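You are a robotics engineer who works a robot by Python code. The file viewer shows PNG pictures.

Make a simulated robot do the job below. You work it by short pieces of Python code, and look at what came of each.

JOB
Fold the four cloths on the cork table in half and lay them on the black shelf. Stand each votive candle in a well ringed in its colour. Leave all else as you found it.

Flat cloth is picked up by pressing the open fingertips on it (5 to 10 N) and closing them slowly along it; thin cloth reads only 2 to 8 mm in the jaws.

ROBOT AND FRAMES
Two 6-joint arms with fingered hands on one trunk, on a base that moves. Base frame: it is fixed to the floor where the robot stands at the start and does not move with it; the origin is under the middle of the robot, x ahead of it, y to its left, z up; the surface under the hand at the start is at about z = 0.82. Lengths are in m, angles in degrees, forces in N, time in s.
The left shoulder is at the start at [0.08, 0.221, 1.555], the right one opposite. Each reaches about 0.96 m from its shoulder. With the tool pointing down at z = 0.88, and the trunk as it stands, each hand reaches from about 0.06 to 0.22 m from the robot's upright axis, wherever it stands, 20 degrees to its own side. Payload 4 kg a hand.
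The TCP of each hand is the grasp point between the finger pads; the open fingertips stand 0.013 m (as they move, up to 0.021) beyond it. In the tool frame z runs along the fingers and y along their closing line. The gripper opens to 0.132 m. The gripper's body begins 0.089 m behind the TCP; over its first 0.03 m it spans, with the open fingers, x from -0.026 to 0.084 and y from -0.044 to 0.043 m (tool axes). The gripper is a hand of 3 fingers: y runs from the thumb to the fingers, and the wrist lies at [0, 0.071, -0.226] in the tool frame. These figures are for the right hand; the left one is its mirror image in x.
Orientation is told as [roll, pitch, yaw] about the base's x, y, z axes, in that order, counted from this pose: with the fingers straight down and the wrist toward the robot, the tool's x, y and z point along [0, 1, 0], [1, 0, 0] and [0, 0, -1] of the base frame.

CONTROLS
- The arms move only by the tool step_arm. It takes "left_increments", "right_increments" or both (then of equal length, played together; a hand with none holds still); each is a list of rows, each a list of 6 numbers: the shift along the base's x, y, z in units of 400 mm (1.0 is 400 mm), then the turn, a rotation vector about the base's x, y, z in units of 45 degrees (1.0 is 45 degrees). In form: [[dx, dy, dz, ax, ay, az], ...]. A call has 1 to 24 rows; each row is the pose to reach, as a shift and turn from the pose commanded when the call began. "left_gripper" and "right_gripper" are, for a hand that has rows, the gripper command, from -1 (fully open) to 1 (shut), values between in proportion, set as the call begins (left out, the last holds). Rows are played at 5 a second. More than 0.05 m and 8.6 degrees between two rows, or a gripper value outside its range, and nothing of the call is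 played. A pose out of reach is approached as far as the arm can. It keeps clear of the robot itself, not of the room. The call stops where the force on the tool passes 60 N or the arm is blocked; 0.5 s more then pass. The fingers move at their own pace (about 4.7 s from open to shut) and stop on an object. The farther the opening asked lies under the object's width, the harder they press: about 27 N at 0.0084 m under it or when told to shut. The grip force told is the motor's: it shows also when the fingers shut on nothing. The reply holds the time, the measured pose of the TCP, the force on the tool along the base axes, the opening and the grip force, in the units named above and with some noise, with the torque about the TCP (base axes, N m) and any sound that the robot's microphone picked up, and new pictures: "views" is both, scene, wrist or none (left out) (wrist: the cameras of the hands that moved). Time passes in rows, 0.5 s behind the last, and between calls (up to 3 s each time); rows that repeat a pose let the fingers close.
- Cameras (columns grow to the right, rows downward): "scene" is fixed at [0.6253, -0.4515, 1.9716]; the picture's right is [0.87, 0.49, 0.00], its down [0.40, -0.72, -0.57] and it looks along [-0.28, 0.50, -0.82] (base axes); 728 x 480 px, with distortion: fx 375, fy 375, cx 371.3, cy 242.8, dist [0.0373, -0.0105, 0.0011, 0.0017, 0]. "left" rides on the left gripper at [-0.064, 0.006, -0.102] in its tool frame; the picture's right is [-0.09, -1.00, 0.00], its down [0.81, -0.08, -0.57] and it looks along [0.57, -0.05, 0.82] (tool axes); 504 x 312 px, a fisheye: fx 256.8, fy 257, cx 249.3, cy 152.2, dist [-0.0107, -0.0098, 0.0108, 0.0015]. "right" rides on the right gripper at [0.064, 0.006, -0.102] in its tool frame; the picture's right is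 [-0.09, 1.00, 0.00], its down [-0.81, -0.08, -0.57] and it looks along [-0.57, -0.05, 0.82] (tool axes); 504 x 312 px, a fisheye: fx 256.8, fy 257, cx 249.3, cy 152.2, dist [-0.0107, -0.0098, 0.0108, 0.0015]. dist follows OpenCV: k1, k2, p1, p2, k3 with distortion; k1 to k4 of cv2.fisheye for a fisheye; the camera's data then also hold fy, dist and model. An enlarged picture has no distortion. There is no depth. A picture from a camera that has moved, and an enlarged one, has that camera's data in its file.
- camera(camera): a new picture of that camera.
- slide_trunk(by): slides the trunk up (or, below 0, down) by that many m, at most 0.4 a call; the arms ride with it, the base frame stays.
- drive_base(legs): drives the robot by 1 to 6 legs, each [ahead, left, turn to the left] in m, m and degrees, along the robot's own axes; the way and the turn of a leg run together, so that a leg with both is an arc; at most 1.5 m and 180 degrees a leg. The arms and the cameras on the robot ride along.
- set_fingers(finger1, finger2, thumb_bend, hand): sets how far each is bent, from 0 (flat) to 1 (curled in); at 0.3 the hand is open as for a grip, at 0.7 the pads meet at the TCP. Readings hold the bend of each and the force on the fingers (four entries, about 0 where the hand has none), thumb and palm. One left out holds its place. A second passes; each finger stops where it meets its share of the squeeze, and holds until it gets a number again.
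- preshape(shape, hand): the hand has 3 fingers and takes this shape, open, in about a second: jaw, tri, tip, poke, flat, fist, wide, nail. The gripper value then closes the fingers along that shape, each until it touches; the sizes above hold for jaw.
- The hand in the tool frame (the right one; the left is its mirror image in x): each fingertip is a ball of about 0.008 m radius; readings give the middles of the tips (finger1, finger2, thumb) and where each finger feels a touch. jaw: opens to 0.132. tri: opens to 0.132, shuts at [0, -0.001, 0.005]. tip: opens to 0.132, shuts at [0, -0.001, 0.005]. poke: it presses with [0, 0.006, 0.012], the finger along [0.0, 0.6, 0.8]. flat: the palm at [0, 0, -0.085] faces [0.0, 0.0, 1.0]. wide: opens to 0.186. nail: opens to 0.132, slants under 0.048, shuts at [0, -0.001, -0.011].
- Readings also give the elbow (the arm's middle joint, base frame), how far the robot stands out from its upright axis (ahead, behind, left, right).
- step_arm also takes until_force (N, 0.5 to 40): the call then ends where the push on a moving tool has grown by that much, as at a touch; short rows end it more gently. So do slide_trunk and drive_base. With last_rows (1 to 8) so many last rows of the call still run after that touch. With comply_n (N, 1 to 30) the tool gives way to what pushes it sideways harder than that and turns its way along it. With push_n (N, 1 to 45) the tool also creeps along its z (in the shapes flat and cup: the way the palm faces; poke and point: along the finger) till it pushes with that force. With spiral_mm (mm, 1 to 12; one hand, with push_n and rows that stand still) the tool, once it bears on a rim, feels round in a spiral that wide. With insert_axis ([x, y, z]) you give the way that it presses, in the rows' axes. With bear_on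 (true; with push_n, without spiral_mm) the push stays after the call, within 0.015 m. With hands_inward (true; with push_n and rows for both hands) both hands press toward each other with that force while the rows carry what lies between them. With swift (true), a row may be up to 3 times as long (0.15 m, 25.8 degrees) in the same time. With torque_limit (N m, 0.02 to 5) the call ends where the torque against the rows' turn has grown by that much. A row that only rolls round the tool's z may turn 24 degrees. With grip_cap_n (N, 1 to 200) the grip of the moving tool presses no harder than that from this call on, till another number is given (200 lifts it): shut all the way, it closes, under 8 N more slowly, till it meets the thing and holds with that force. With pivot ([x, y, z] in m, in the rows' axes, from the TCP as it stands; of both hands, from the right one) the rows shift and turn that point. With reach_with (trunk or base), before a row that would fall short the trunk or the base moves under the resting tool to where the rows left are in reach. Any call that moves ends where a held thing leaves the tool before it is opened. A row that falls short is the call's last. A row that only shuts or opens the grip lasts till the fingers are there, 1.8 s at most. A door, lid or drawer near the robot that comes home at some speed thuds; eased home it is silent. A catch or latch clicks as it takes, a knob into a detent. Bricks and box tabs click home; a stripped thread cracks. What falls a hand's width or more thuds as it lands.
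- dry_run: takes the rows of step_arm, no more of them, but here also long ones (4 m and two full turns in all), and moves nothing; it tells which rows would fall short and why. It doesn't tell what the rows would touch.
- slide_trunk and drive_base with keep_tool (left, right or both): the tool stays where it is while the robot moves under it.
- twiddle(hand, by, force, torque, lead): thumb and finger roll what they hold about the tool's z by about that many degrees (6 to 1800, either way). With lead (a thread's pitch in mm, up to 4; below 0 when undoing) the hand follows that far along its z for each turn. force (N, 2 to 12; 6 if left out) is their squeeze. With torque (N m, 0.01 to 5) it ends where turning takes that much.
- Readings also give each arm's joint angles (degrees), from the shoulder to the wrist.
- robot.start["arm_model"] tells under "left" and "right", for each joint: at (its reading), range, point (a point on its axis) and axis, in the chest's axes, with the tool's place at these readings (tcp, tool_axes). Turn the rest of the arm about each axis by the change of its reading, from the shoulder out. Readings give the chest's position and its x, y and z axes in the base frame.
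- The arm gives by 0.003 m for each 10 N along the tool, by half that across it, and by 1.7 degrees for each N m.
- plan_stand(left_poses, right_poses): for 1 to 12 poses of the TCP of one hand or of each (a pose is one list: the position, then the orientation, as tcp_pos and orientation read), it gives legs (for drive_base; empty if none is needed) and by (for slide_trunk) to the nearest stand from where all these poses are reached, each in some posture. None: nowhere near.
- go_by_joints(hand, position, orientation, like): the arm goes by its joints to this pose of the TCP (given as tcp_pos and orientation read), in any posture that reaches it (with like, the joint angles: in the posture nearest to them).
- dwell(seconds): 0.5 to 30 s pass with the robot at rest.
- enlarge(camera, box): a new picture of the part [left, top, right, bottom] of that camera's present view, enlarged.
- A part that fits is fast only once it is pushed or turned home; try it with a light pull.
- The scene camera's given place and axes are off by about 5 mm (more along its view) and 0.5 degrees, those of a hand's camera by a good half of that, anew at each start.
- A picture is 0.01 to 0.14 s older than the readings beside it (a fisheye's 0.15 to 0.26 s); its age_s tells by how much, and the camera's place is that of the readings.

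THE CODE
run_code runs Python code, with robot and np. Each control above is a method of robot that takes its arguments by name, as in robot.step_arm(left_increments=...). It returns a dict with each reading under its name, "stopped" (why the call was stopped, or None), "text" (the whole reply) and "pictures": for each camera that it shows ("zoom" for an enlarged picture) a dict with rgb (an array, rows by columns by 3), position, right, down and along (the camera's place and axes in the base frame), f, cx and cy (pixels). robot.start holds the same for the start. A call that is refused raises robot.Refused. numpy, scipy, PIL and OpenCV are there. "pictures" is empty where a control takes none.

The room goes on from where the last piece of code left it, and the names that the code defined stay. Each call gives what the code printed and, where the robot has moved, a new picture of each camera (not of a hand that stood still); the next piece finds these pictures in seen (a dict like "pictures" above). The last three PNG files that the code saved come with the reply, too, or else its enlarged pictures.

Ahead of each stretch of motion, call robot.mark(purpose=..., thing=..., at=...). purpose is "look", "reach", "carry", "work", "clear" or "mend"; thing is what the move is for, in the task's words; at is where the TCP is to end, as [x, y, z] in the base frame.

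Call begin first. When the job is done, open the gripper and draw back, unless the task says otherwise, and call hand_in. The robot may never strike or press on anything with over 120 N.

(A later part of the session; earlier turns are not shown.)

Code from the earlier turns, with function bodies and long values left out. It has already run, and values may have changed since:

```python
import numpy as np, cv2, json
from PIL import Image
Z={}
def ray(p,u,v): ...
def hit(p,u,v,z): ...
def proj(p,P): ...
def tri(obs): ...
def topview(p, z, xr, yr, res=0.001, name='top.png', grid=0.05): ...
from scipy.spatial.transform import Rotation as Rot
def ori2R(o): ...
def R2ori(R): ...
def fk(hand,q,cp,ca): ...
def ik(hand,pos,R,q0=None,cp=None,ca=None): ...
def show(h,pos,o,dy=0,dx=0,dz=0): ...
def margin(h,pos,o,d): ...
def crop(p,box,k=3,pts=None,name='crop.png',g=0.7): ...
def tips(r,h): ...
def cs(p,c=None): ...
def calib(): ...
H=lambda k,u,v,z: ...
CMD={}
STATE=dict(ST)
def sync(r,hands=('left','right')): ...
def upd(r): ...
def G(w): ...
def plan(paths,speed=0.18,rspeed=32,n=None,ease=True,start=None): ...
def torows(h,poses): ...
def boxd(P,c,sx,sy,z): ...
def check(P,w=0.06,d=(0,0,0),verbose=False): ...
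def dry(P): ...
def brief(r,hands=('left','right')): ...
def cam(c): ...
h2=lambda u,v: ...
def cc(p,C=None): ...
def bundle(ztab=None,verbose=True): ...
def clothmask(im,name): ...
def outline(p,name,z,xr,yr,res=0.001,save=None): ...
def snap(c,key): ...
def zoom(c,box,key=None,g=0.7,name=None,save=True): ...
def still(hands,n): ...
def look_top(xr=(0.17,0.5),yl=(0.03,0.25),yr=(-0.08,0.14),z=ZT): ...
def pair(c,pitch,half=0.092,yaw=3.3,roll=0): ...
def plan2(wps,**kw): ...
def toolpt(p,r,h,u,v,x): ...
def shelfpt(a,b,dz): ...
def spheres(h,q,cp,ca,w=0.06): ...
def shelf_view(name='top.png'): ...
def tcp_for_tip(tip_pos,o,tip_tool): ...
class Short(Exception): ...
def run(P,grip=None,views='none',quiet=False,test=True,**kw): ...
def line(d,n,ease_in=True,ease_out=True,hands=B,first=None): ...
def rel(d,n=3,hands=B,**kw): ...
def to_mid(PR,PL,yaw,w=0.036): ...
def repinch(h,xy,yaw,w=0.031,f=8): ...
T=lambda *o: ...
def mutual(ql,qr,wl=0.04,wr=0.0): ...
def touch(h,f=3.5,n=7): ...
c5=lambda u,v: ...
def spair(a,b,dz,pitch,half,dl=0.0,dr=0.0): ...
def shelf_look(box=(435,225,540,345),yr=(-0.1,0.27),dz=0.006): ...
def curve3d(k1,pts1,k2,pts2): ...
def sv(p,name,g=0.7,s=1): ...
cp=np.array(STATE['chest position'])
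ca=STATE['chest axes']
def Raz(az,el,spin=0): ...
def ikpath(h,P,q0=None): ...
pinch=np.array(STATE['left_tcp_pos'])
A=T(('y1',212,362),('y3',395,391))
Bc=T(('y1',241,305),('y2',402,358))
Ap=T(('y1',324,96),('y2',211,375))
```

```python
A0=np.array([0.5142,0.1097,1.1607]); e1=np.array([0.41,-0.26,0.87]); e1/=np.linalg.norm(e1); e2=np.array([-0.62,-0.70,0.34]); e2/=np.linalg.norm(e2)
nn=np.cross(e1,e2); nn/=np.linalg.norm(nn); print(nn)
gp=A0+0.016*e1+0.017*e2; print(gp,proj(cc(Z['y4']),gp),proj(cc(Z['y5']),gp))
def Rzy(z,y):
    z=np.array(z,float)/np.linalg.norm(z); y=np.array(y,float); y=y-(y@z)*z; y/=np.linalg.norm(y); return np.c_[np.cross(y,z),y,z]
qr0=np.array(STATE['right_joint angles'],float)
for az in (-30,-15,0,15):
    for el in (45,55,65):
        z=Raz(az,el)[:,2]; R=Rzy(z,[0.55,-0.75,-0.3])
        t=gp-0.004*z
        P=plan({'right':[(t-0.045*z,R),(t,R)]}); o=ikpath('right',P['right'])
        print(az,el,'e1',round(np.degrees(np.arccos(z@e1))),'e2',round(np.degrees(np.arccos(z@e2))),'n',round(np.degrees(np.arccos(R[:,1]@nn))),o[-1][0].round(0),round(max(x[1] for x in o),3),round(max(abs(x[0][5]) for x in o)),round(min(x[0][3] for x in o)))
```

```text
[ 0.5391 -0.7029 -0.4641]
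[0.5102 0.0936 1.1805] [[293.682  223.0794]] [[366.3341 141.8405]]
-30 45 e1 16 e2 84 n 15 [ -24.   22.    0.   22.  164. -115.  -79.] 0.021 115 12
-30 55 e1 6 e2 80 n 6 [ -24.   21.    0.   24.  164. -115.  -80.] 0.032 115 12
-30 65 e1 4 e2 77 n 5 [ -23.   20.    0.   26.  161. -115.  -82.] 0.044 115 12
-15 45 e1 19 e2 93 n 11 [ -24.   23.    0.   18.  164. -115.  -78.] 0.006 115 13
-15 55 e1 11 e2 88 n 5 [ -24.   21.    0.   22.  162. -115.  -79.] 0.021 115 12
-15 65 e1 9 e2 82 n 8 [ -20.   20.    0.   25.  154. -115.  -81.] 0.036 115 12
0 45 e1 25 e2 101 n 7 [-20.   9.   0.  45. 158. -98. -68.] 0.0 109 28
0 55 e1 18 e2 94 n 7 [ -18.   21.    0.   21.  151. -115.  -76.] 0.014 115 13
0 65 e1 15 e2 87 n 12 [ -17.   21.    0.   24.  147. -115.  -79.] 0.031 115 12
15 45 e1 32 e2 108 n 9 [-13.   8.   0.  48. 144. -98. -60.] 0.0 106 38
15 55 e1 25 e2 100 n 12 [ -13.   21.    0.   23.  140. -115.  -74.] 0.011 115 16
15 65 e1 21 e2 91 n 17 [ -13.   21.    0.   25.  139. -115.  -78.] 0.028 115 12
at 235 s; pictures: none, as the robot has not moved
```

```python
ql0=np.array(STATE['left_joint angles'],float)
for dz in (0.05,0.07,0.09):
    D=np.array([0,0,dz])
    print(dz,ik('left',CMD['left'][0]+D,CMD['left'][1],ql0,cp,ca))
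    for az,el in ((-15,50),(-15,55),(-5,55),(-10,60)):
        z=Raz(az,el)[:,2]; R=Rzy(z,[0.55,-0.75,-0.3])
        t=gp+D-0.004*z
        P=plan({'right':[(t-0.045*z,R),(t,R)]}); o=ikpath('right',P['right'])
        print(' ',az,el,'e1',round(np.degrees(np.arccos(z@e1))),'e2',round(np.degrees(np.arccos(z@e2))),o[-1][0].round(0),round(max(x[1] for x in o),3),round(max(abs(x[0][5]) for x in o)),round(min(x[0][3] for x in o)),round(max(x[0][4] for x in o)))
```

```text
0.05 (array([ -27.5193,   10.8301,    0.    ,  142.8274,    2.6183, -103.1856,   -0.9465]), np.float64(2.178949746023913e-09), np.float64(1.5812814499920013e-06))
  -15 50 e1 15 e2 90 [ -24.   11.    0.   48.  164. -100.  -73.] 0.002 115 19 164
  -15 55 e1 11 e2 88 [ -23.   16.    0.   39.  163. -107.  -76.] 0.008 115 13 163
  -5 55 e1 16 e2 92 [ -20.   13.    0.   45.  157. -104.  -72.] 0.003 115 21 157
  -10 60 e1 11 e2 87 [ -20.   21.    0.   30.  155. -115.  -78.] 0.013 115 13 156
0.07 (array([ -27.4891,   14.3071,    0.    ,  143.5397,    2.6955, -107.371 ,   -0.758 ]), np.float64(6.083001888308275e-11), np.float64(4.280893190591008e-08))
  -15 50 e1 15 e2 90 [-24.   8.   0.  56. 164. -95. -72.] 0.002 108 33 164
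  -15 55 e1 11 e2 88 [ -23.   12.    0.   49.  163. -102.  -74.] 0.003 115 20 163
  -5 55 e1 16 e2 92 [-20.  10.   0.  53. 157. -99. -70.] 0.0 112 30 157
  -10 60 e1 11 e2 87 [ -20.   16.    0.   42.  157. -108.  -75.] 0.008 115 15 157
0.09 (array([ -27.4589,   17.9565,    0.    ,  144.022 ,    2.7899, -111.4984,   -0.5592]), np.float64(1.3018549655828124e-07), np.float64(8.589691936024218e-05))
  -15 50 e1 15 e2 90 [-24.   6.   0.  63. 164. -91. -70.] 0.002 103 42 164
  -15 55 e1 11 e2 88 [-23.  10.   0.  56. 163. -97. -73.] 0.0 112 30 164
  -5 55 e1 16 e2 92 [-20.   7.   0.  60. 157. -94. -68.] 0.0 107 40 158
  -10 60 e1 11 e2 87 [ -20.   13.    0.   51.  157. -103.  -73.] 0.003 115 23 157
at 235 s; pictures: none, as the robot has not moved
```

```python
D=np.array([0.012,-0.004,0.07]); z=Raz(-5,55)[:,2]; Rg=Rzy(z,[0.55,-0.75,-0.3]); t=gp+D-0.004*z
P=plan({'left':[(CMD['left'][0]+0.8*D,CMD['left'][1]),(CMD['left'][0]+D,CMD['left'][1])],
        'right':[(np.array([0.455,0.088,1.155]),Rot.from_matrix(np.array([CMD['right'][1],Rg])).mean().as_matrix()),(t-0.045*z,Rg)]},speed=0.10,rspeed=25)
check(P,0.045); 
robot.mark(purpose='mend',thing='white cloth: take a corner with the right hand',at=t.tolist())
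r=run(P,grip={'right':G(0.04)})
zoom('right',[130,0,380,200],'y6',g=0.6)
zoom('left',[470,130,504,200],'y7',g=0.7)
zoom('scene',[385,150,505,270],'y8',g=0.8)
```

```text
left 10 rows; err 0.0000 0.0 wristmargin 8.6 {'shelf': (0.251, 0.0, 'thumb'), 'box': (0.288, 2.0, 'elbow'), 'wall': (0.245, 6.0, 'fing')} q end [ -27.   15.    0.  141.    3. -106.   -1.]
right 10 rows; err 0.0000 0.0 wristmargin 8.2 {'shelf': (0.047, 9.0, 'fing'), 'box': (0.366, 9.0, 'wrist'), 'wall': (0.231, 9.0, 'fing')} q end [ -21.   13.    0.   41.  157. -107.  -73.]
t 237.2 stopped None
  left [0.4957, 0.1017, 1.4795] [-53.0, -89.7, 23.2] F [-1.4, 0.7, -3.3] w 0.0 gf 12.2 ff [0.0, 0.0, 0.1, 0.0, 0.1, 0.0] | cmd [0.494 0.101 1.48 ]
  right [0.4937, 0.0925, 1.2088] [153.2, 23.3, -57.0] F [-7.6, 2.6, -0.1] w 0.0389 gf 0.0 ff [0.1, 0.0, 0.1, 0.0, 0.0, 0.0] | cmd [0.4942 0.092  1.2103]
at 237 s; pictures: scene, right, left, y6.png, y7.png, y8.png
```

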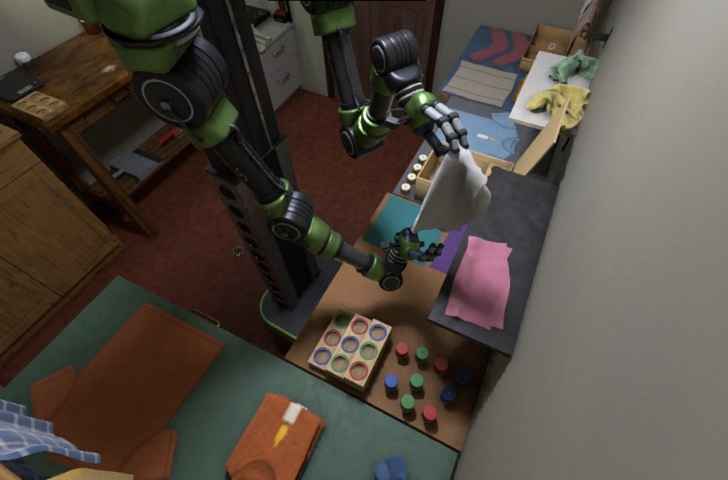

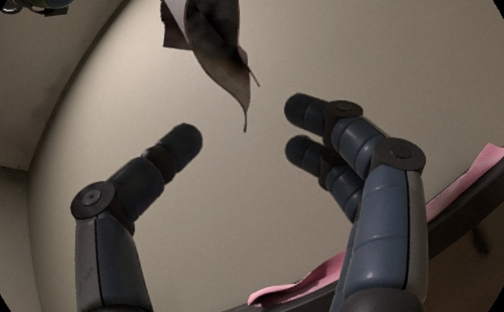

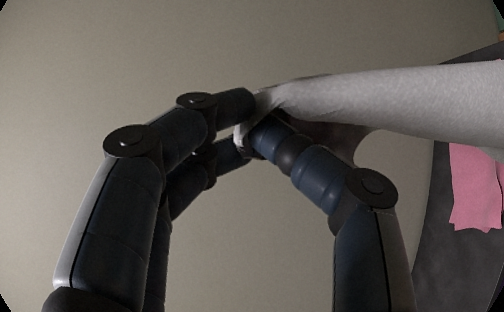

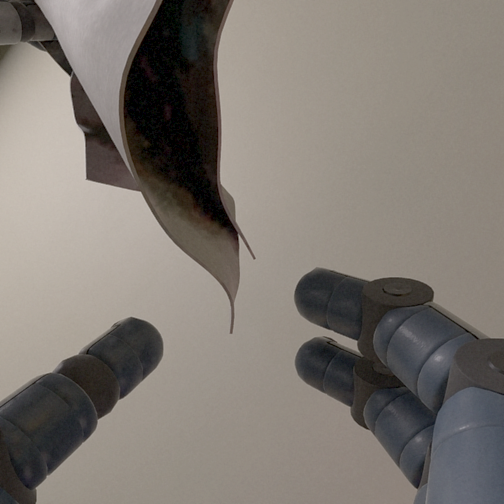

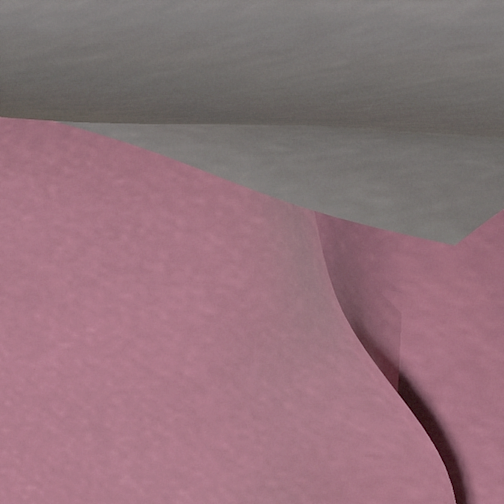

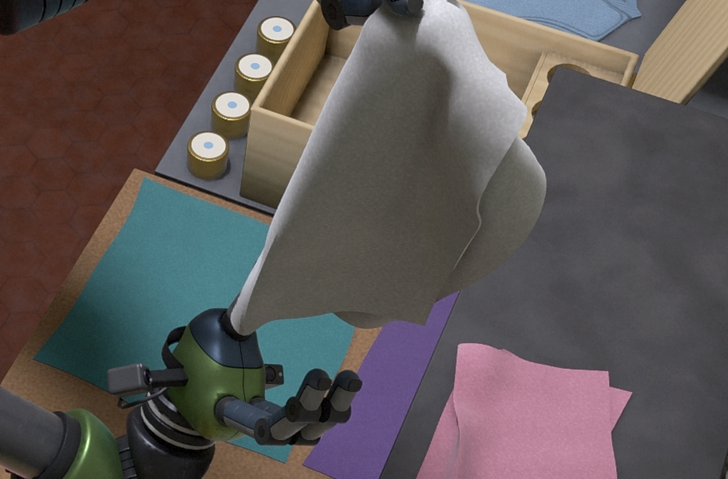

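```python
A1=T(('y6',231,334),('y7',454,245)); B1=T(('y6',254,259),('y8',425,325)); print(A1,B1)
def intool(X,h='right'): return (np.array(X)-np.array(STATE[h+'_tcp_pos']))@ori2R(STATE[h+'_orientation'])
print(intool(A1[0]),intool(B1[0]))
import io,contextlib
def c3(k1,pts1,k2,pts2):
    p2=np.array(pts2,float); t=np.linspace(0,len(p2)-1,300); dense=np.stack([np.interp(t,np.arange(len(p2)),p2[:,i]) for i in(0,1)],1); out=[]
    p1c,p2c=cc(Z[k1]),cc(Z[k2])
    for u,v in pts1:
        best=min(((tri([(p1c,u,v),(p2c,a,b)]),(a,b)) for a,b in dense),key=lambda z:z[0][1][0]); out.append(best[0][0])
    return np.array(out)
print(intool(c3('y7',[(390,230),(310,210),(200,172),(100,135)],'y6',[(231,334),(234,305),(239,280),(240,240),(232,200)])))
print(intool(c3('y7',[(480,227),(503,209)],'y6',[(231,334),(232,300),(215,272),(180,245),(150,205)])))
```

```text
(array([0.5237, 0.1025, 1.2311]), [2.152077356994011e-05, 2.1520773570015354e-05]) (array([0.5514, 0.0853, 1.272 ]), [0.0003413578427029681, 0.00034135784270296994])
[-0.0167 -0.0015  0.0349] [-0.0069  0.0094  0.0851]
[[-0.0158 -0.0011  0.0406]
 [-0.0143 -0.0005  0.0482]
 [-0.0111  0.0012  0.0595]
 [-0.0073  0.0027  0.0705]]
[[-0.0129 -0.001   0.0345]
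 [-0.0093 -0.0006  0.0345]]
at 237 s; pictures: none, as the robot has not moved
```

```python
Rm=CMD['right'][1]; tgt=CMD['right'][0]+Rm@np.array([0.004,-0.001,0.049])
r=run(plan({'right':[(tgt,Rm)]},speed=0.08),quiet=True)
r=run(still(['right'],1),grip=1); print(r['right_fingertips'])
zoom('right',[130,0,380,200],'y6',g=0.6)
```

```text
t 241.6 stopped None
  right [0.5189, 0.0878, 1.2517] [153.2, 23.3, -57.1] F [-7.5, 2.7, -0.6] w 0.0 gf 26.4 ff [0.0, 0.1, 0.0, 0.0, 0.0, 0.0] | cmd [0.5191 0.0878 1.2525]
[[0.0123, 0.0035, 0.0052], [-0.0125, 0.0019, 0.0061], [-0.0001, -0.0039, 0.0035]]
at 242 s; pictures: scene, right, y6.png
```

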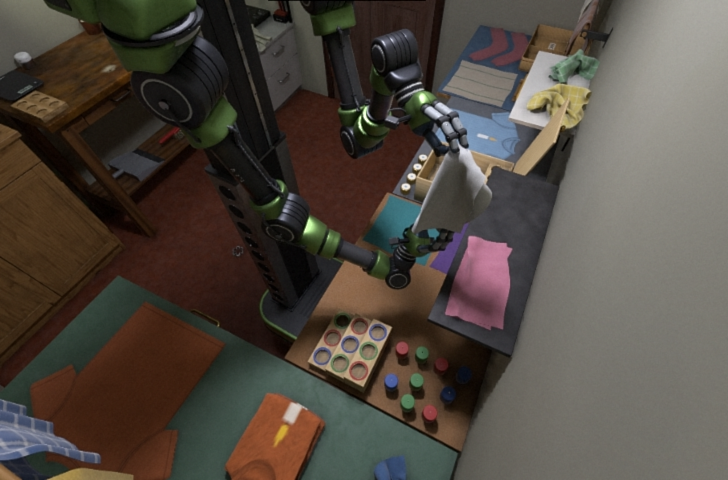

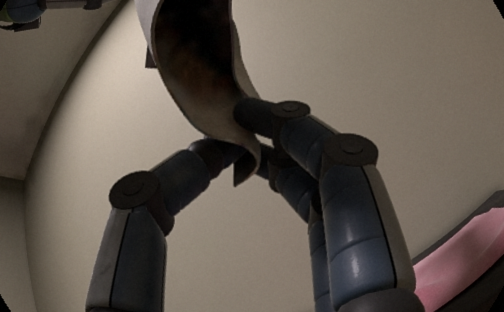

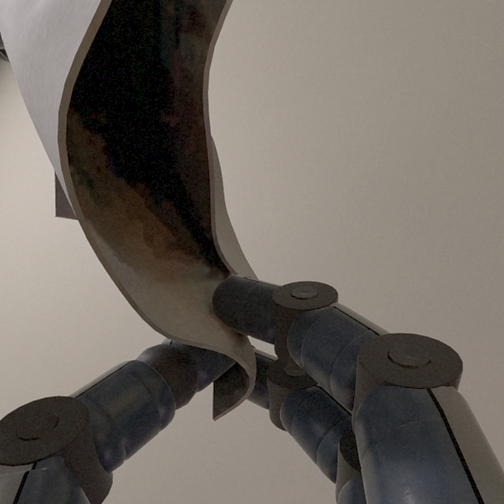

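```python
def lim(h,P,q0=None):
    o=ikpath(h,P[h],q0); Q=np.array([x[0] for x in o]); print(h,'err',round(max(x[1] for x in o),4),'elbow',Q[:,3].min().round(),Q[:,3].max().round(),'q5',Q[:,5].min().round(),Q[:,5].max().round(),'q4',Q[:,4].min().round(),Q[:,4].max().round(),'maxstep',np.abs(np.diff(Q,axis=0)).max().round(),'end',Q[-1].round(0)); return Q
P=plan({'right':[([0.495,0.06,1.28],Raz(0,22)),([0.47,0.04,1.31],Raz(0,0,-40)),([0.45,0.03,1.33],ori2R([0,-80,0]))],
        'left':[([0.53,0.16,1.44],[0,-90,-18]),([0.52,0.21,1.385],[0,-87,-8]),([0.495,0.23,1.335],[0,-80,0])]},speed=0.12,rspeed=35)
Ql=lim('left',P); Qr=lim('right',P); print(len(Ql),min(mutual(a,b,0,0) for a,b in zip(Ql,Qr)))
print(np.round([np.linalg.norm(a[0]-b[0]) for a,b in zip(P['left'],P['right'])],3))
check(P,0.0); dry(P)
```

```text
left err 0.0 elbow 139.0 141.0 q5 -106.0 -94.0 q4 -16.0 3.0 maxstep 1.0 end [-26.  -4.   0. 139. -16. -98.  18.]
right err 0.0 elbow 57.0 147.0 q5 -99.0 -21.0 q4 -20.0 157.0 maxstep 28.0 end [-31. -12.   0. 147. -20. -99.  22.]
24 (0.037, 'cam', 'cam')
[0.227 0.222 0.215 0.209 0.204 0.2   0.196 0.193 0.191 0.189 0.188 0.188 0.189 0.19  0.192 0.194 0.195 0.198 0.2   0.202 0.204 0.205 0.205 0.205]
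right 24 rows; err 0.0000 0.0 wristmargin 16.4 {'shelf': (0.056, 0.0, 'cam2'), 'box': (0.38, 0.0, 'wrist'), 'wall': (0.217, 0.0, 'fing')} q end [-31. -12.   0. 147. -20. -99.  22.]
left 24 rows; err 0.0000 0.0 wristmargin 8.8 {'shelf': (0.184, 22.0, 'thumb'), 'box': (0.284, 6.0, 'elbow'), 'wall': (0.207, 7.0, 'fing')} q end [-26.  -4.   0. 140. -16. -98.  18.]
right hand would fall short: row 20, 21, 22, 23, 24 (row 20: joint 3 at its end (1 is at the shoulder); short by 0.005 m and 6.0 degrees; no clear posture reaches the last pose from here; it does with the base -0.071 m ahead and 0.071 to the left; it does with the tool turned by [0.0, -15.0, 0.0] degrees about the base axes; with reach_with the robot looks for a place from which the rows are in reach)
left fingertips at the last pose, as now bent (base frame): [[0.504, 0.218, 1.339], [0.502, 0.242, 1.338], [0.499, 0.23, 1.327]]
right fingertips at the last pose, as now bent (base frame): [[0.455, 0.042, 1.332], [0.456, 0.018, 1.33], [0.453, 0.03, 1.324]]
at 242 s; pictures: scene
```

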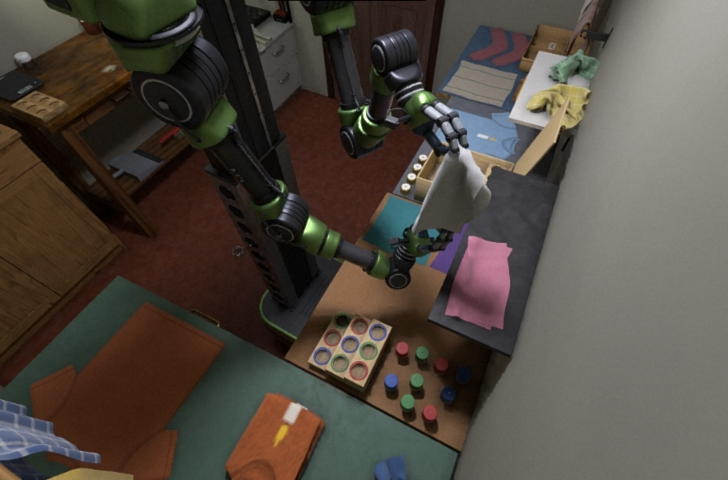

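```python
P=plan({'right':[([0.50,0.068,1.275],Raz(0,24)),([0.48,0.056,1.30],Raz(0,2,-40)),([0.47,0.05,1.32],ori2R([0,-83,0]))],
        'left':[([0.53,0.17,1.44],[0,-90,-18]),([0.525,0.225,1.38],[0,-87,-8]),([0.505,0.25,1.33],[0,-80,0])]},speed=0.12,rspeed=35)
Ql=lim('left',P); Qr=lim('right',P); print(len(Ql),min(mutual(a,b,0,0) for a,b in zip(Ql,Qr)))
robot.mark(purpose='mend',thing='white cloth: hand it over to the right hand',at=[0.47,0.05,1.32])
r=run(P); print(r['right_fingertips'])
zoom('scene',[380,150,520,300],'y8',g=0.8)
```

```text
left err 0.0 elbow 139.0 141.0 q5 -106.0 -92.0 q4 -13.0 3.0 maxstep 2.0 end [-21.  -4.   0. 139. -13. -96.  15.]
right err 0.0 elbow 57.0 141.0 q5 -94.0 -19.0 q4 -23.0 157.0 maxstep 32.0 end [-33. -10.   0. 141. -23. -92.  25.]
24 (0.034, 'cam', 'cam')
t 248.3 stopped None
  right [0.4698, 0.0498, 1.3193] [0.8, -82.9, -1.0] F [-4.9, -0.8, -1.3] w 0.0 gf 27.4 ff [0.0, 0.0, 0.1, 0.0, 0.1, 0.1] | cmd [0.47 0.05 1.32]
  left [0.5061, 0.2502, 1.3307] [-0.3, -80.0, 0.3] F [-1.5, 0.7, -1.1] w 0.0 gf 12.2 ff [0.1, 0.0, 0.0, 0.0, 0.1, 0.0] | cmd [0.505 0.25  1.33 ]
[[0.0124, 0.0022, 0.005], [-0.0125, 0.0019, 0.0061], [0.0001, 0.0008, 0.0009]]
at 248 s; pictures: scene, right, left, y8.png
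```

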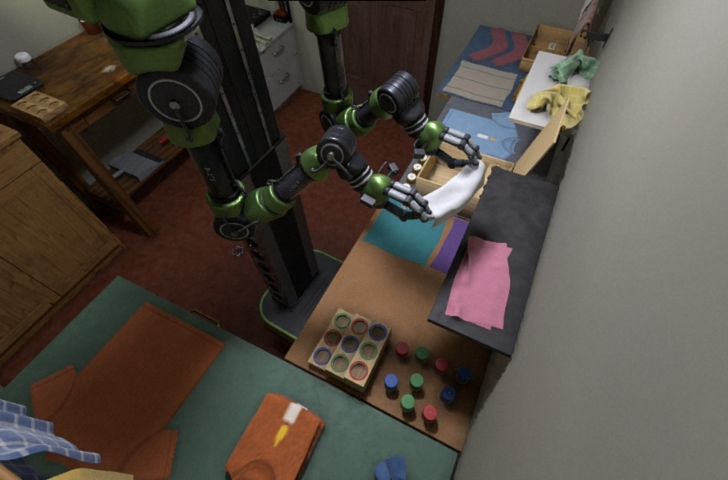

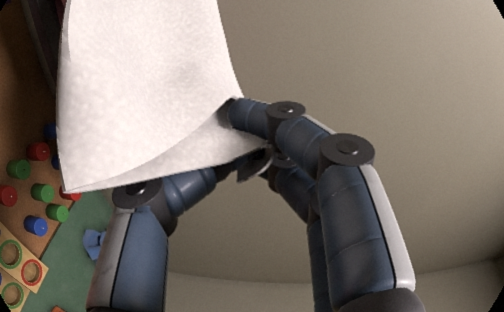

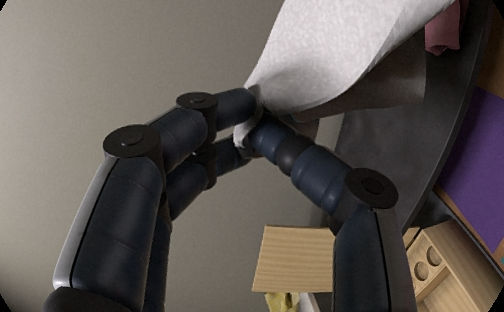

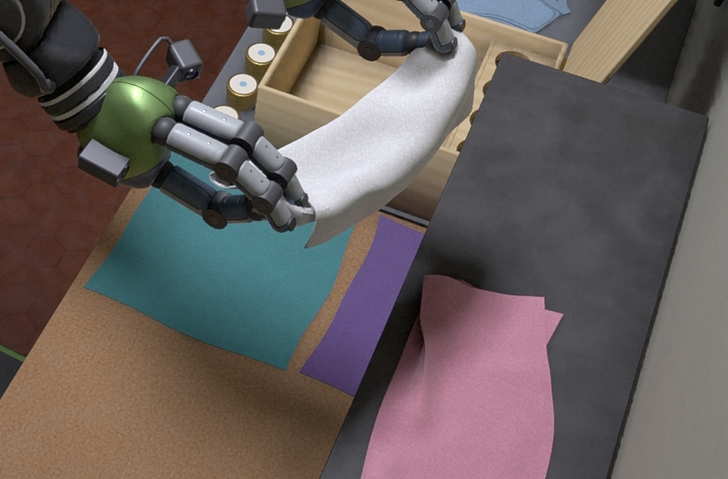

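```python
zoom('right',[170,60,330,220],'y9',g=0.7)
zoom('right',[0,0,300,100],'y10',g=0.8)
zoom('left',[200,0,504,100],'y11',g=0.8)
```

```text
at 249 s; pictures: y9.png, y10.png, y11.png
```

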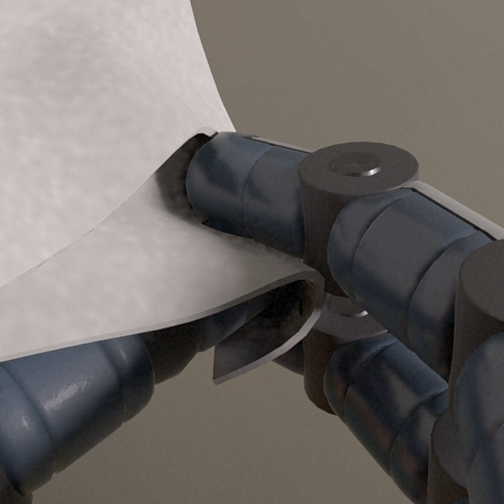

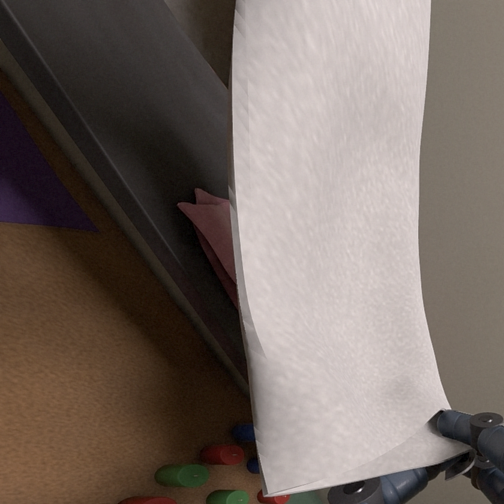

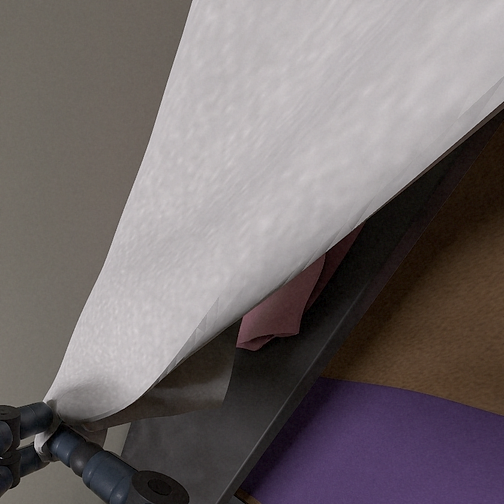

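```python
RL=lambda az,el,spin=0: Raz(az,el,180+spin)
P1=plan({'left':[([0.475,0.235,1.25],ori2R([0,-72,-5])),([0.45,0.195,1.185],RL(-15,-15,-65))]},speed=0.12)
print(R2ori(RL(-15,-15,-65)).round(0), R2ori(RL(-15,-15,-90)).round(0), R2ori(RL(-15,-15,90)).round(0))
```

```text
[-58.  61. 104.] [  0.  75. 165.] [ -0. -75. -15.]
at 249 s; pictures: none, as the robot has not moved
```

```python
P1=plan({'left':[([0.475,0.24,1.25],RL(-8,-15,80)),([0.455,0.20,1.185],RL(-18,-15,65))]},speed=0.12)
Ql=lim('left',P1); qr0=np.array(STATE['right_joint angles'],float); print(min(mutual(a,qr0,0,0) for a in Ql)); check(P1,0)
P2=plan({'left':[([0.42,0.215,1.17],RL(-28,-10,45)),([0.385,0.20,1.14],RL(-42,0,5))]},speed=0.12,start={'left':P1['left'][-1]})
Q2=lim('left',P2,Ql[-1]); print(min(mutual(a,qr0,0.04,0) for a in Q2))
dry({'left':P1['left']+P2['left']})
```

```text
left err 0.0 elbow 127.0 139.0 q5 -95.0 -71.0 q4 -12.0 19.0 maxstep 5.0 end [-16. -20.   0. 127.  19. -71.  12.]
(0.033, 'cam', 'cam')
left 9 rows; err 0.0000 0.0 wristmargin 19.7 {'shelf': (0.098, 8.0, 'fing'), 'box': (0.302, 8.0, 'cam2'), 'wall': (0.232, 0.0, 'fing')} q end [-16. -20.   0. 127.  18. -71.  12.]
left err 0.0 elbow 103.0 127.0 q5 -89.0 -69.0 q4 22.0 88.0 maxstep 9.0 end [  8. -22.   0. 103.  88. -89. -13.]
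(0.081, 'cam', 'cam')
every row is in reach
left fingertips at the last pose, as now bent (base frame): [[0.393, 0.199, 1.153], [0.393, 0.201, 1.129], [0.384, 0.192, 1.14]]
at 249 s; pictures: scene
```

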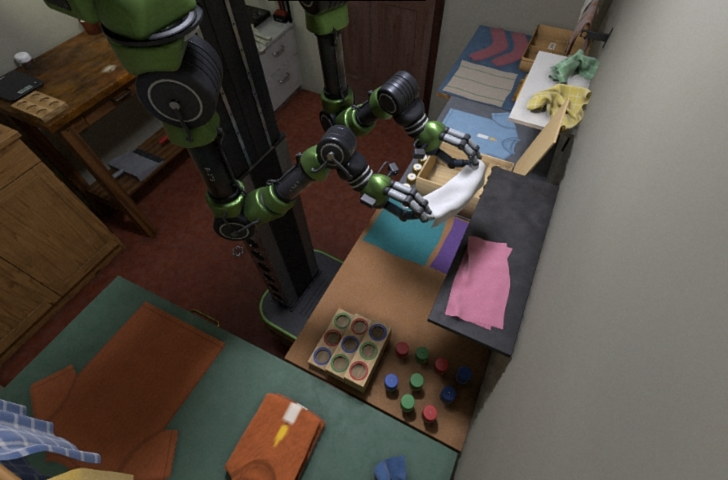

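```python
robot.mark(purpose='mend',thing='white cloth: let it hang from one corner',at=[0.385,0.20,1.14])
r=run(P1,quiet=True)
r=run({'left':[CMD['left']]*2+P2['left']},grip=G(0.045))
print(r['right_fingertips'],r['right_gripper_force'])
robot.dwell(seconds=1.0)
zoom('scene',[380,160,520,300],'a1',g=0.8)
zoom('left',[40,0,464,10],'a2',g=0.7)
zoom('right',[0,60,300,260],'a3',g=0.7)
```

```text
t 255.3 stopped None
  left [0.3861, 0.2006, 1.1403] [-90.0, -4.8, 47.9] F [-1.7, 0.5, -3.3] w 0.0452 gf 0.1 ff [0.0, 0.0, 0.1, 0.0, 0.0, 0.0] | cmd [0.385 0.2   1.14 ]
[[0.0123, 0.0029, 0.0052], [-0.0125, 0.0019, 0.0061], [0.0001, 0.0008, 0.0009]] 27.2
at 257 s; pictures: scene, left, a1.png, a2.png, a3.png
```

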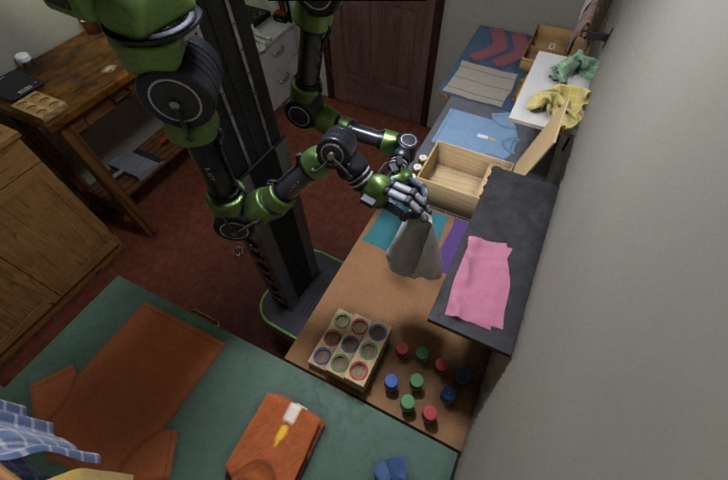

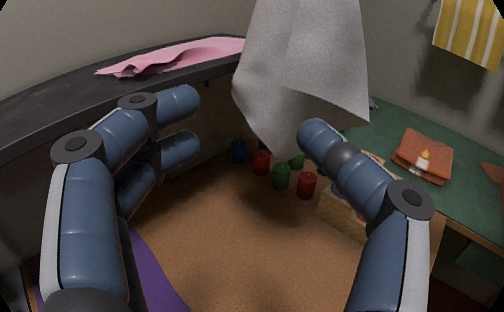

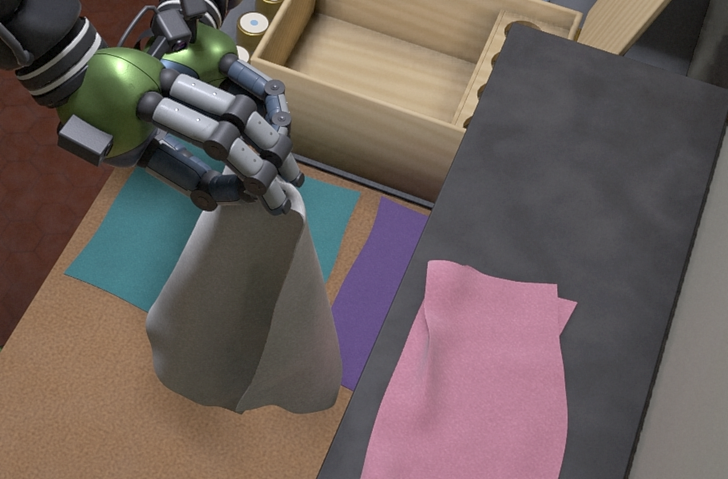

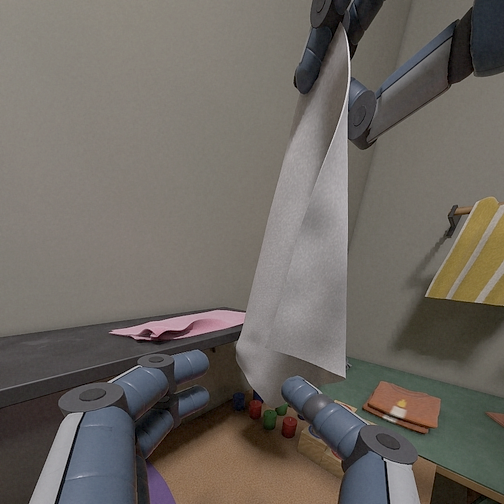

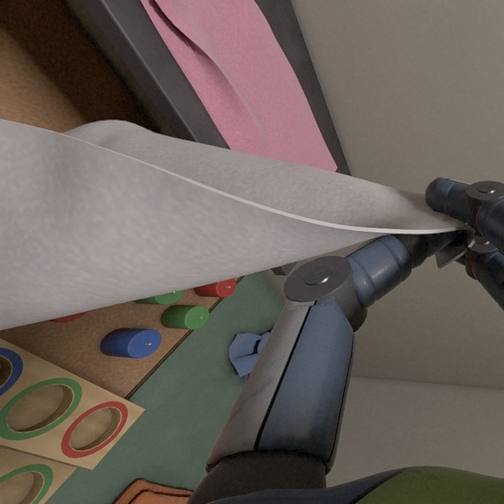

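```python
zoom('right',[0,20,120,180],'a4',g=0.8)
zoom('left',[220,0,400,170],'a5',g=0.8)
zoom('right',[0,0,10,200],'a6',g=0.8)
```

```text
at 261 s; pictures: a4.png, a5.png, a6.png
```

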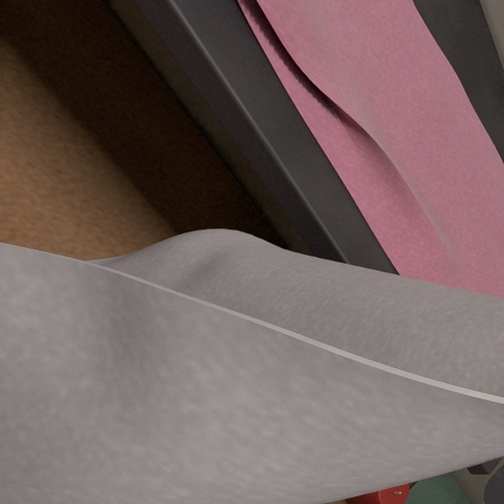

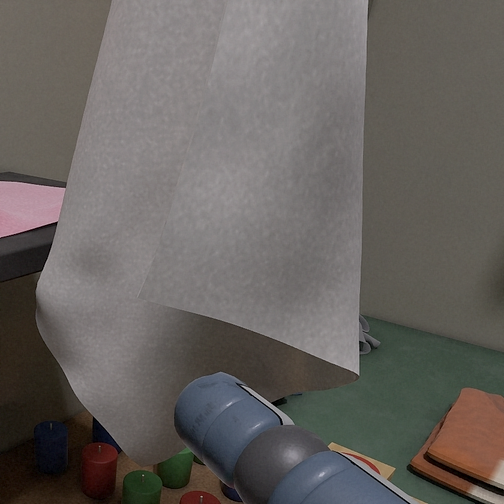

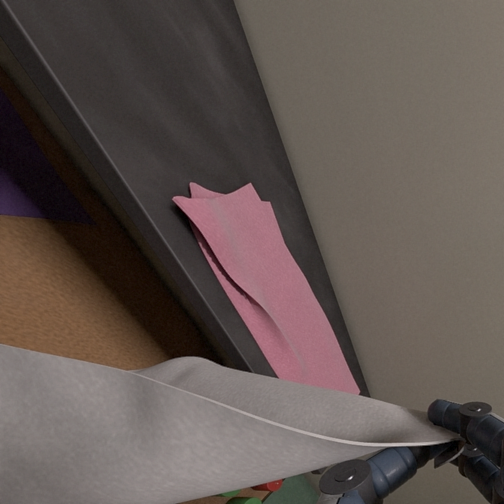

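```python
zoom('right',[0,0,3,312],'a6',g=0.8)
zoom('left',[240,40,330,130],'a7',g=1.0,save=False)
im=Z['a7']['rgb'].astype(float); lo,hi=np.percentile(im,[25,99.5]); Image.fromarray(np.clip((im-lo)/(hi-lo)*255,0,255).astype(np.uint8)).save('a7.png')
pr=np.array(STATE['right_tcp_pos'])
o,d=ray(cc(Z['a5']),139,297)
for t in np.arange(0.14,0.32,0.02):
    X=o+t*d; print(X.round(3),round(np.linalg.norm(X-pr),3),proj(cc(Z['a6']),X).round(0),proj(cc(Z['a1']),X).round(0))
```

```text
[0.399 0.166 1.154] 0.213 [[-778.  -63.]] [[233. 186.]]
[0.412 0.151 1.148] 0.207 [[-300.   99.]] [[238. 209.]]
[0.424 0.137 1.141] 0.204 [[-130.  157.]] [[243. 233.]]
[0.436 0.123 1.134] 0.201 [[-43. 187.]] [[249. 256.]]
[0.448 0.108 1.128] 0.201 [[ 10. 205.]] [[254. 280.]]
[0.461 0.094 1.121] 0.203 [[ 46. 217.]] [[259. 304.]]
[0.473 0.08  1.114] 0.207 [[ 72. 226.]] [[265. 329.]]
[0.485 0.066 1.108] 0.213 [[ 91. 232.]] [[270. 353.]]
[0.498 0.051 1.101] 0.22 [[106. 237.]] [[276. 378.]]
at 264 s; pictures: a6.png, a7.png
```

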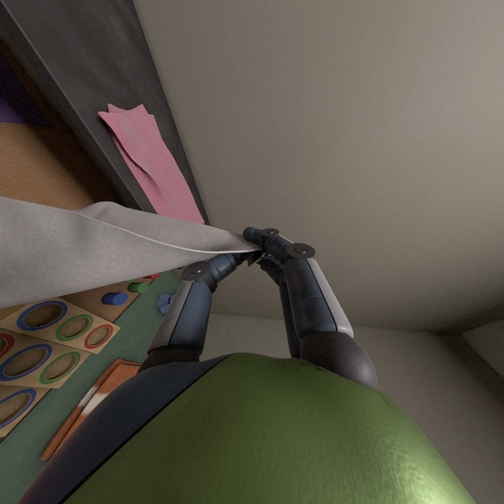

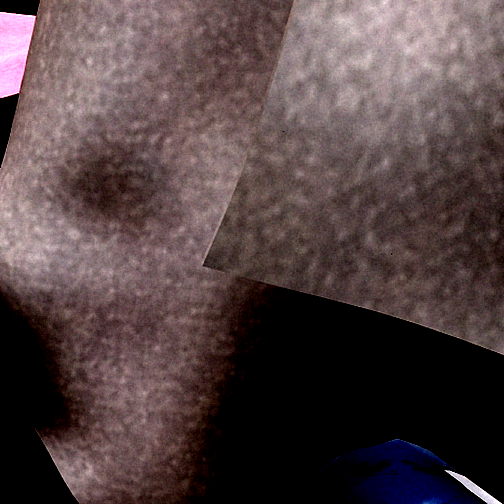

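```python
print(proj(cc(Z['a5']),[ray(cc(Z['a7']),u,v)[0]+0.2*ray(cc(Z['a7']),u,v)[1] for u,v in [(203,266),(245,160),(293,0)]]))
E=c3('a7',[(203,266),(225,212),(245,160),(270,80),(293,0)],'a6',[(-150,172),(-75,184),(0,197),(40,203),(75,210),(150,232)]); print(E)
E2=c3('a2',[(290,255),(305,205),(325,160),(345,118)],'a6',[(-75,184),(0,197),(40,203),(75,210),(110,221),(150,234),(190,247),(230,251)]); print(E2)
# the fold's lower end
for uv in [(146,325),(150,345),(155,372)]: print(uv,T(('a5',358,376),('a1',*uv)))
print('far corner',T(('a5',150,465),('a1',240,412)))
```

```text
[[136.0713 296.594 ]
 [154.3492 250.4376]
 [175.2346 180.7636]]
[[0.4423 0.1172 1.1314]
 [0.4386 0.1174 1.141 ]
 [0.4358 0.1173 1.1493]
 [0.4337 0.1161 1.1605]
 [0.4325 0.1145 1.1709]]
[[0.4473 0.0922 1.212 ]
 [0.4579 0.0654 1.2491]
 [0.4309 0.0864 1.2648]
 [0.4107 0.1041 1.2721]]
(146, 325) (array([0.3844, 0.0458, 1.0984]), [0.0015321230891563794, 0.0015321230891563516])
(150, 345) (array([0.3914, 0.0334, 1.092 ]), [0.004553647537664046, 0.004553647537664055])
(155, 372) (array([0.4008, 0.0168, 1.0835]), [0.008449681759559144, 0.008449681759559114])
far corner (array([0.4715, 0.0591, 1.0098]), [0.00020345445342605318, 0.00020345445342617025])
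at 264 s; pictures: none, as the robot has not moved
```

```python
B0=np.array([0.4423,0.1172,1.1314]); e1=np.array([-0.25,-0.07,0.97]); e2=np.array([-0.61,-0.71,-0.33]); e1/=np.linalg.norm(e1); e2/=np.linalg.norm(e2)
for yaw,pp in ((75,[0.48,0.07,1.32]),(75,[0.48,0.04,1.32]),(80,[0.49,0.04,1.32])):
    Rz=Rot.from_euler('z',yaw,degrees=True).as_matrix(); pp=np.array(pp)
    Bp=pp+Rz@(B0-pr); f1,f2=Rz@e1,Rz@e2; n=np.cross(f1,f2)
    Rl=Rzy(f2,n); g=Bp+0.017*f1+0.016*f2
    print(yaw,Bp.round(3),R2ori(Rl).round(0),Rl.round(2).T)
    P=plan({'right':[(pp,Rz@CMD['right'][1])],'left':[(g-0.065*f2,Rl)]},speed=0.1,rspeed=28)
    Ql=lim('left',P); Qr=lim('right',P); print(min(mutual(a,b,0.04,0) for a,b in zip(Ql,Qr)))
    q,e,ea=ik('left',g,Rl,Ql[-1],cp,ca); print(q.round(0),e,mutual(q,Qr[-1]))
```

```text
75 [0.408 0.061 1.132] [-70.  -8.  32.] [[-0.07  0.35 -0.93]
 [ 0.84  0.52  0.14]
 [ 0.53 -0.78 -0.33]]
left err 0.0 elbow 103.0 115.0 q5 -89.0 -87.0 q4 70.0 87.0 maxstep 2.0 end [-12. -15.   0. 115.  70. -89.  17.]
right err 0.0 elbow 119.0 144.0 q5 -114.0 -87.0 q4 -21.0 48.0 maxstep 8.0 end [  10.    9.    0.  119.   48. -114.  -58.]
(0.113, 'fing', 'thumb')
[-19.  -8.   0. 105.  69. -81.  17.] 7.075898920517378e-13 (0.097, 'cam', 'thumb')
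75 [0.408 0.031 1.132] [-70.  -8.  32.] [[-0.07  0.35 -0.93]
 [ 0.84  0.52  0.14]
 [ 0.53 -0.78 -0.33]]
left err 0.0 elbow 103.0 114.0 q5 -88.0 -83.0 q4 69.0 87.0 maxstep 2.0 end [-18. -14.   0. 114.  69. -84.  20.]
right err 0.0012 elbow 118.0 144.0 q5 -115.0 -87.0 q4 -20.0 50.0 maxstep 8.0 end [  14.    9.    0.  118.   50. -115.  -61.]
(0.112, 'fing', 'thumb')
[-24.  -6.   0. 103.  68. -77.  19.] 1.8866723727039314e-12 (0.096, 'fing', 'thumb')
80 [0.419 0.025 1.132] [-70.  -8.  37.] [[-0.1   0.35 -0.93]
 [ 0.8   0.59  0.14]
 [ 0.6  -0.73 -0.33]]
left err 0.0 elbow 103.0 114.0 q5 -88.0 -76.0 q4 67.0 87.0 maxstep 3.0 end [-21. -14.   0. 114.  67. -76.  23.]
right err 0.0037 elbow 113.0 144.0 q5 -115.0 -87.0 q4 -20.0 51.0 maxstep 8.0 end [  14.   12.    0.  113.   51. -115.  -66.]
(0.11, 'fing', 'thumb')
[-26.  -6.   0. 103.  66. -70.  22.] 5.735217573413488e-12 (0.094, 'fing', 'thumb')
at 264 s; pictures: none, as the robot has not moved
```

```python
yaw=62; pp=np.array([0.49,0.08,1.315]); Rz=Rot.from_euler('z',yaw,degrees=True).as_matrix()
Bp=pp+Rz@(B0-pr); f1,f2=Rz@e1,Rz@e2; n=np.cross(f1,f2); Rl=Rzy(f2,n); g=Bp+0.017*f1+0.016*f2
Rh=Rot.from_euler('z',25,degrees=True).as_matrix()
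P=plan({'right':[([0.487,0.07,1.316],Rh@CMD['right'][1]),(pp,Rz@CMD['right'][1])],'left':[([0.39,0.185,1.152],Rot.from_matrix(np.array([CMD['left'][1],Rl])).mean().as_matrix()),(g-0.07*f2,Rl)]},speed=0.1,rspeed=26)
Ql=lim('left',P); Qr=lim('right',P); print(Bp,g,min(mutual(a,b,0.04,0) for a,b in zip(Ql,Qr)))
robot.mark(purpose='mend',thing='white cloth: take the second corner with the left hand',at=g.tolist())
r=run(P); print(r['right_fingertips'])
robot.dwell(seconds=0.8)
zoom('left',[130,0,380,200],'b1',g=0.8)
zoom('right',[0,0,3,312],'b2',g=0.8)
zoom('scene',[370,170,500,300],'b3',g=0.8)
```

```text
left err 0.0 elbow 103.0 107.0 q5 -111.0 -90.0 q4 73.0 87.0 maxstep 3.0 end [  -2.   -6.    0.  106.   73. -111.   10.]
right err 0.0 elbow 126.0 142.0 q5 -105.0 -87.0 q4 -21.0 41.0 maxstep 7.0 end [   6.    3.    0.  126.   41. -105.  -48.]
[0.4178 0.0873 1.1273] [0.4223 0.0689 1.1384] (0.115, 'fing', 'thumb')
t 267.1 stopped None
  right [0.4894, 0.0798, 1.3137] [-1.4, -82.8, 63.5] F [-3.6, 0.3, -0.8] w 0.0 gf 26.8 ff [0.0, 0.1, 0.0, 0.0, 0.0, 0.0] | cmd [0.49  0.08  1.315]
  left [0.3989, 0.1316, 1.1617] [-70.5, -7.6, 18.7] F [-0.7, -0.1, -3.1] w 0.0452 gf 0.1 ff [0.1, 0.0, 0.0, 0.0, 0.0, 0.1] | cmd [0.3983 0.1304 1.1617]
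[[0.0116, 0.0019, 0.0043], [-0.0129, 0.0007, 0.006], [0.0001, 0.0013, 0.0018]]
at 269 s; pictures: scene, right, left, b1.png, b2.png, b3.png
```

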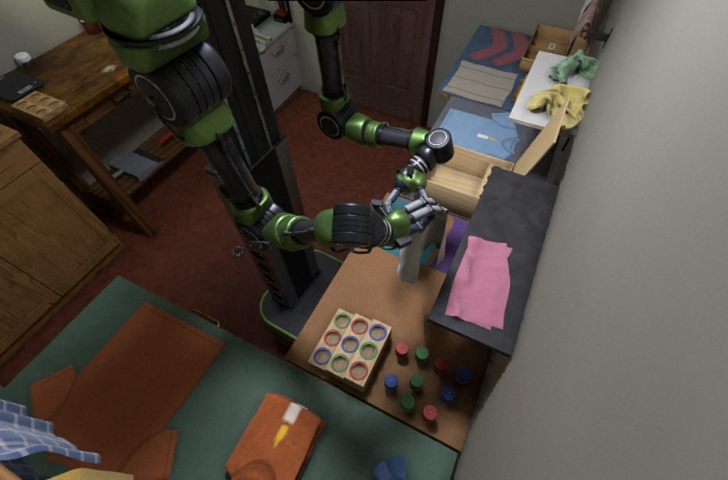

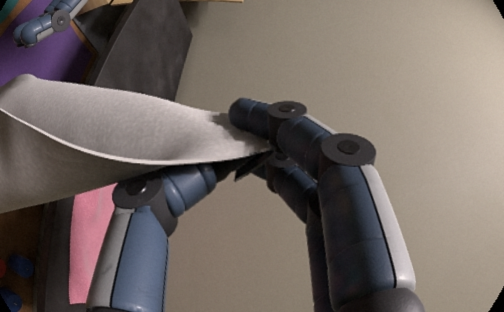

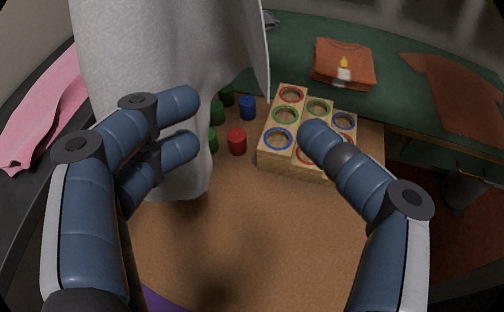

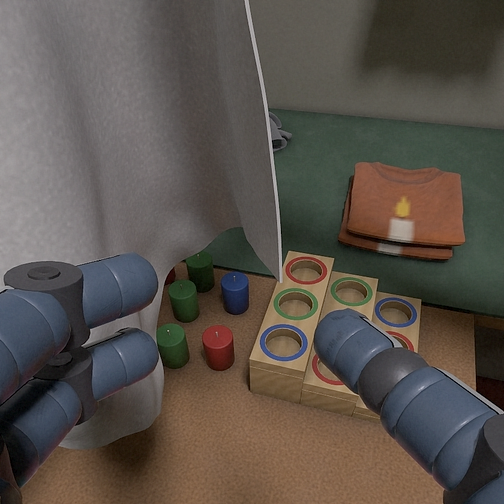

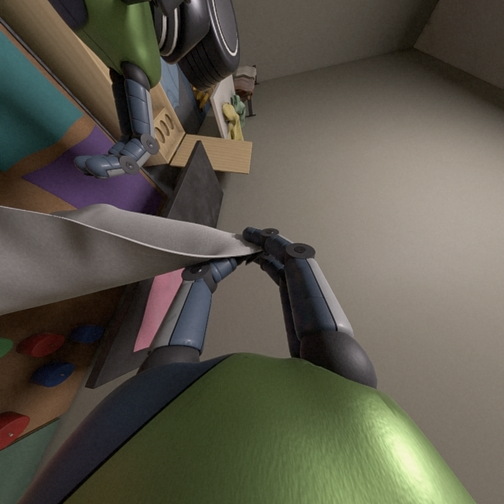

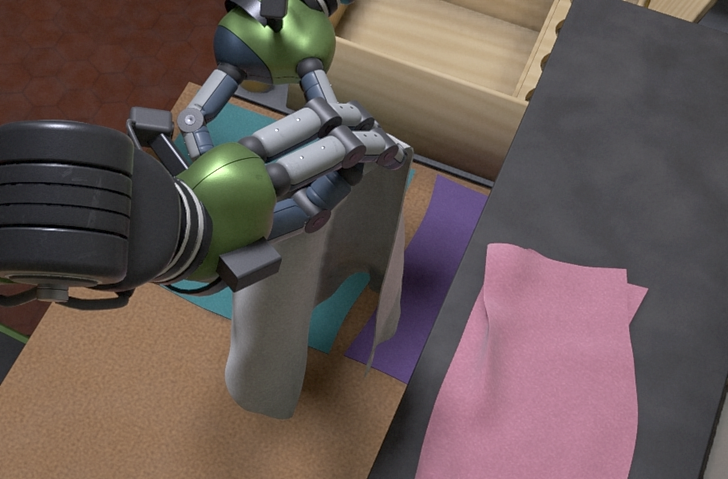

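```python
pr2=np.array(STATE['right_tcp_pos'])
zoom('right',[0,70,60,170],'b4',g=0.8)
zoom('left',[150,0,380,6],'b5',g=0.8)
o,d=ray(cc(Z['b1']),280,282)
for t in np.arange(0.12,0.22,0.01):
    X=o+t*d; print(X.round(3),round(np.linalg.norm(X-pr2),3),proj(cc(Z['b2']),X).round(0),intool(X,'left').round(3))
E=c3('b1',[(280,282),(277,210),(268,130),(257,60),(246,0)],'b2',[(-150,180),(-75,193),(0,206),(50,215),(100,230),(150,245)]); print(E,intool(E,'left'),proj(cc(Z['b2']),E))
```

```text
[0.391 0.113 1.17 ] 0.177 [[-17. 117.]] [-0.014 -0.012  0.011]
[0.393 0.106 1.163] 0.181 [[-31. 129.]] [-0.01  -0.013  0.02 ]
[0.395 0.099 1.156] 0.185 [[-44. 141.]] [-0.006 -0.015  0.029]
[0.397 0.092 1.149] 0.189 [[-58. 152.]] [-0.002 -0.016  0.038]
[0.399 0.085 1.142] 0.194 [[-72. 164.]] [ 0.001 -0.018  0.047]
[0.401 0.078 1.136] 0.199 [[-87. 177.]] [ 0.005 -0.019  0.057]
[0.403 0.071 1.129] 0.205 [[-101.  189.]] [ 0.009 -0.02   0.066]
[0.404 0.064 1.122] 0.21 [[-115.  201.]] [ 0.013 -0.022  0.075]
[0.406 0.057 1.115] 0.216 [[-130.  214.]] [ 0.017 -0.023  0.084]
[0.408 0.049 1.108] 0.223 [[-145.  227.]] [ 0.021 -0.024  0.093]
[[0.4025 0.0708 1.1289]
 [0.4065 0.0667 1.1603]
 [0.4116 0.0639 1.1871]
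 [0.4159 0.0623 1.2056]
 [0.4195 0.0613 1.2188]] [[ 0.009  -0.0203  0.0655]
 [-0.0217 -0.0137  0.0602]
 [-0.0477 -0.0062  0.0555]
 [-0.0655 -0.0002  0.0522]
 [-0.0782  0.0046  0.0499]] [[-100.8958  188.5204]
 [ -59.9422  195.5801]
 [ -13.4465  203.6479]
 [  22.9669  210.1284]
 [  50.4525  215.1297]]
at 272 s; pictures: b4.png, b5.png
```

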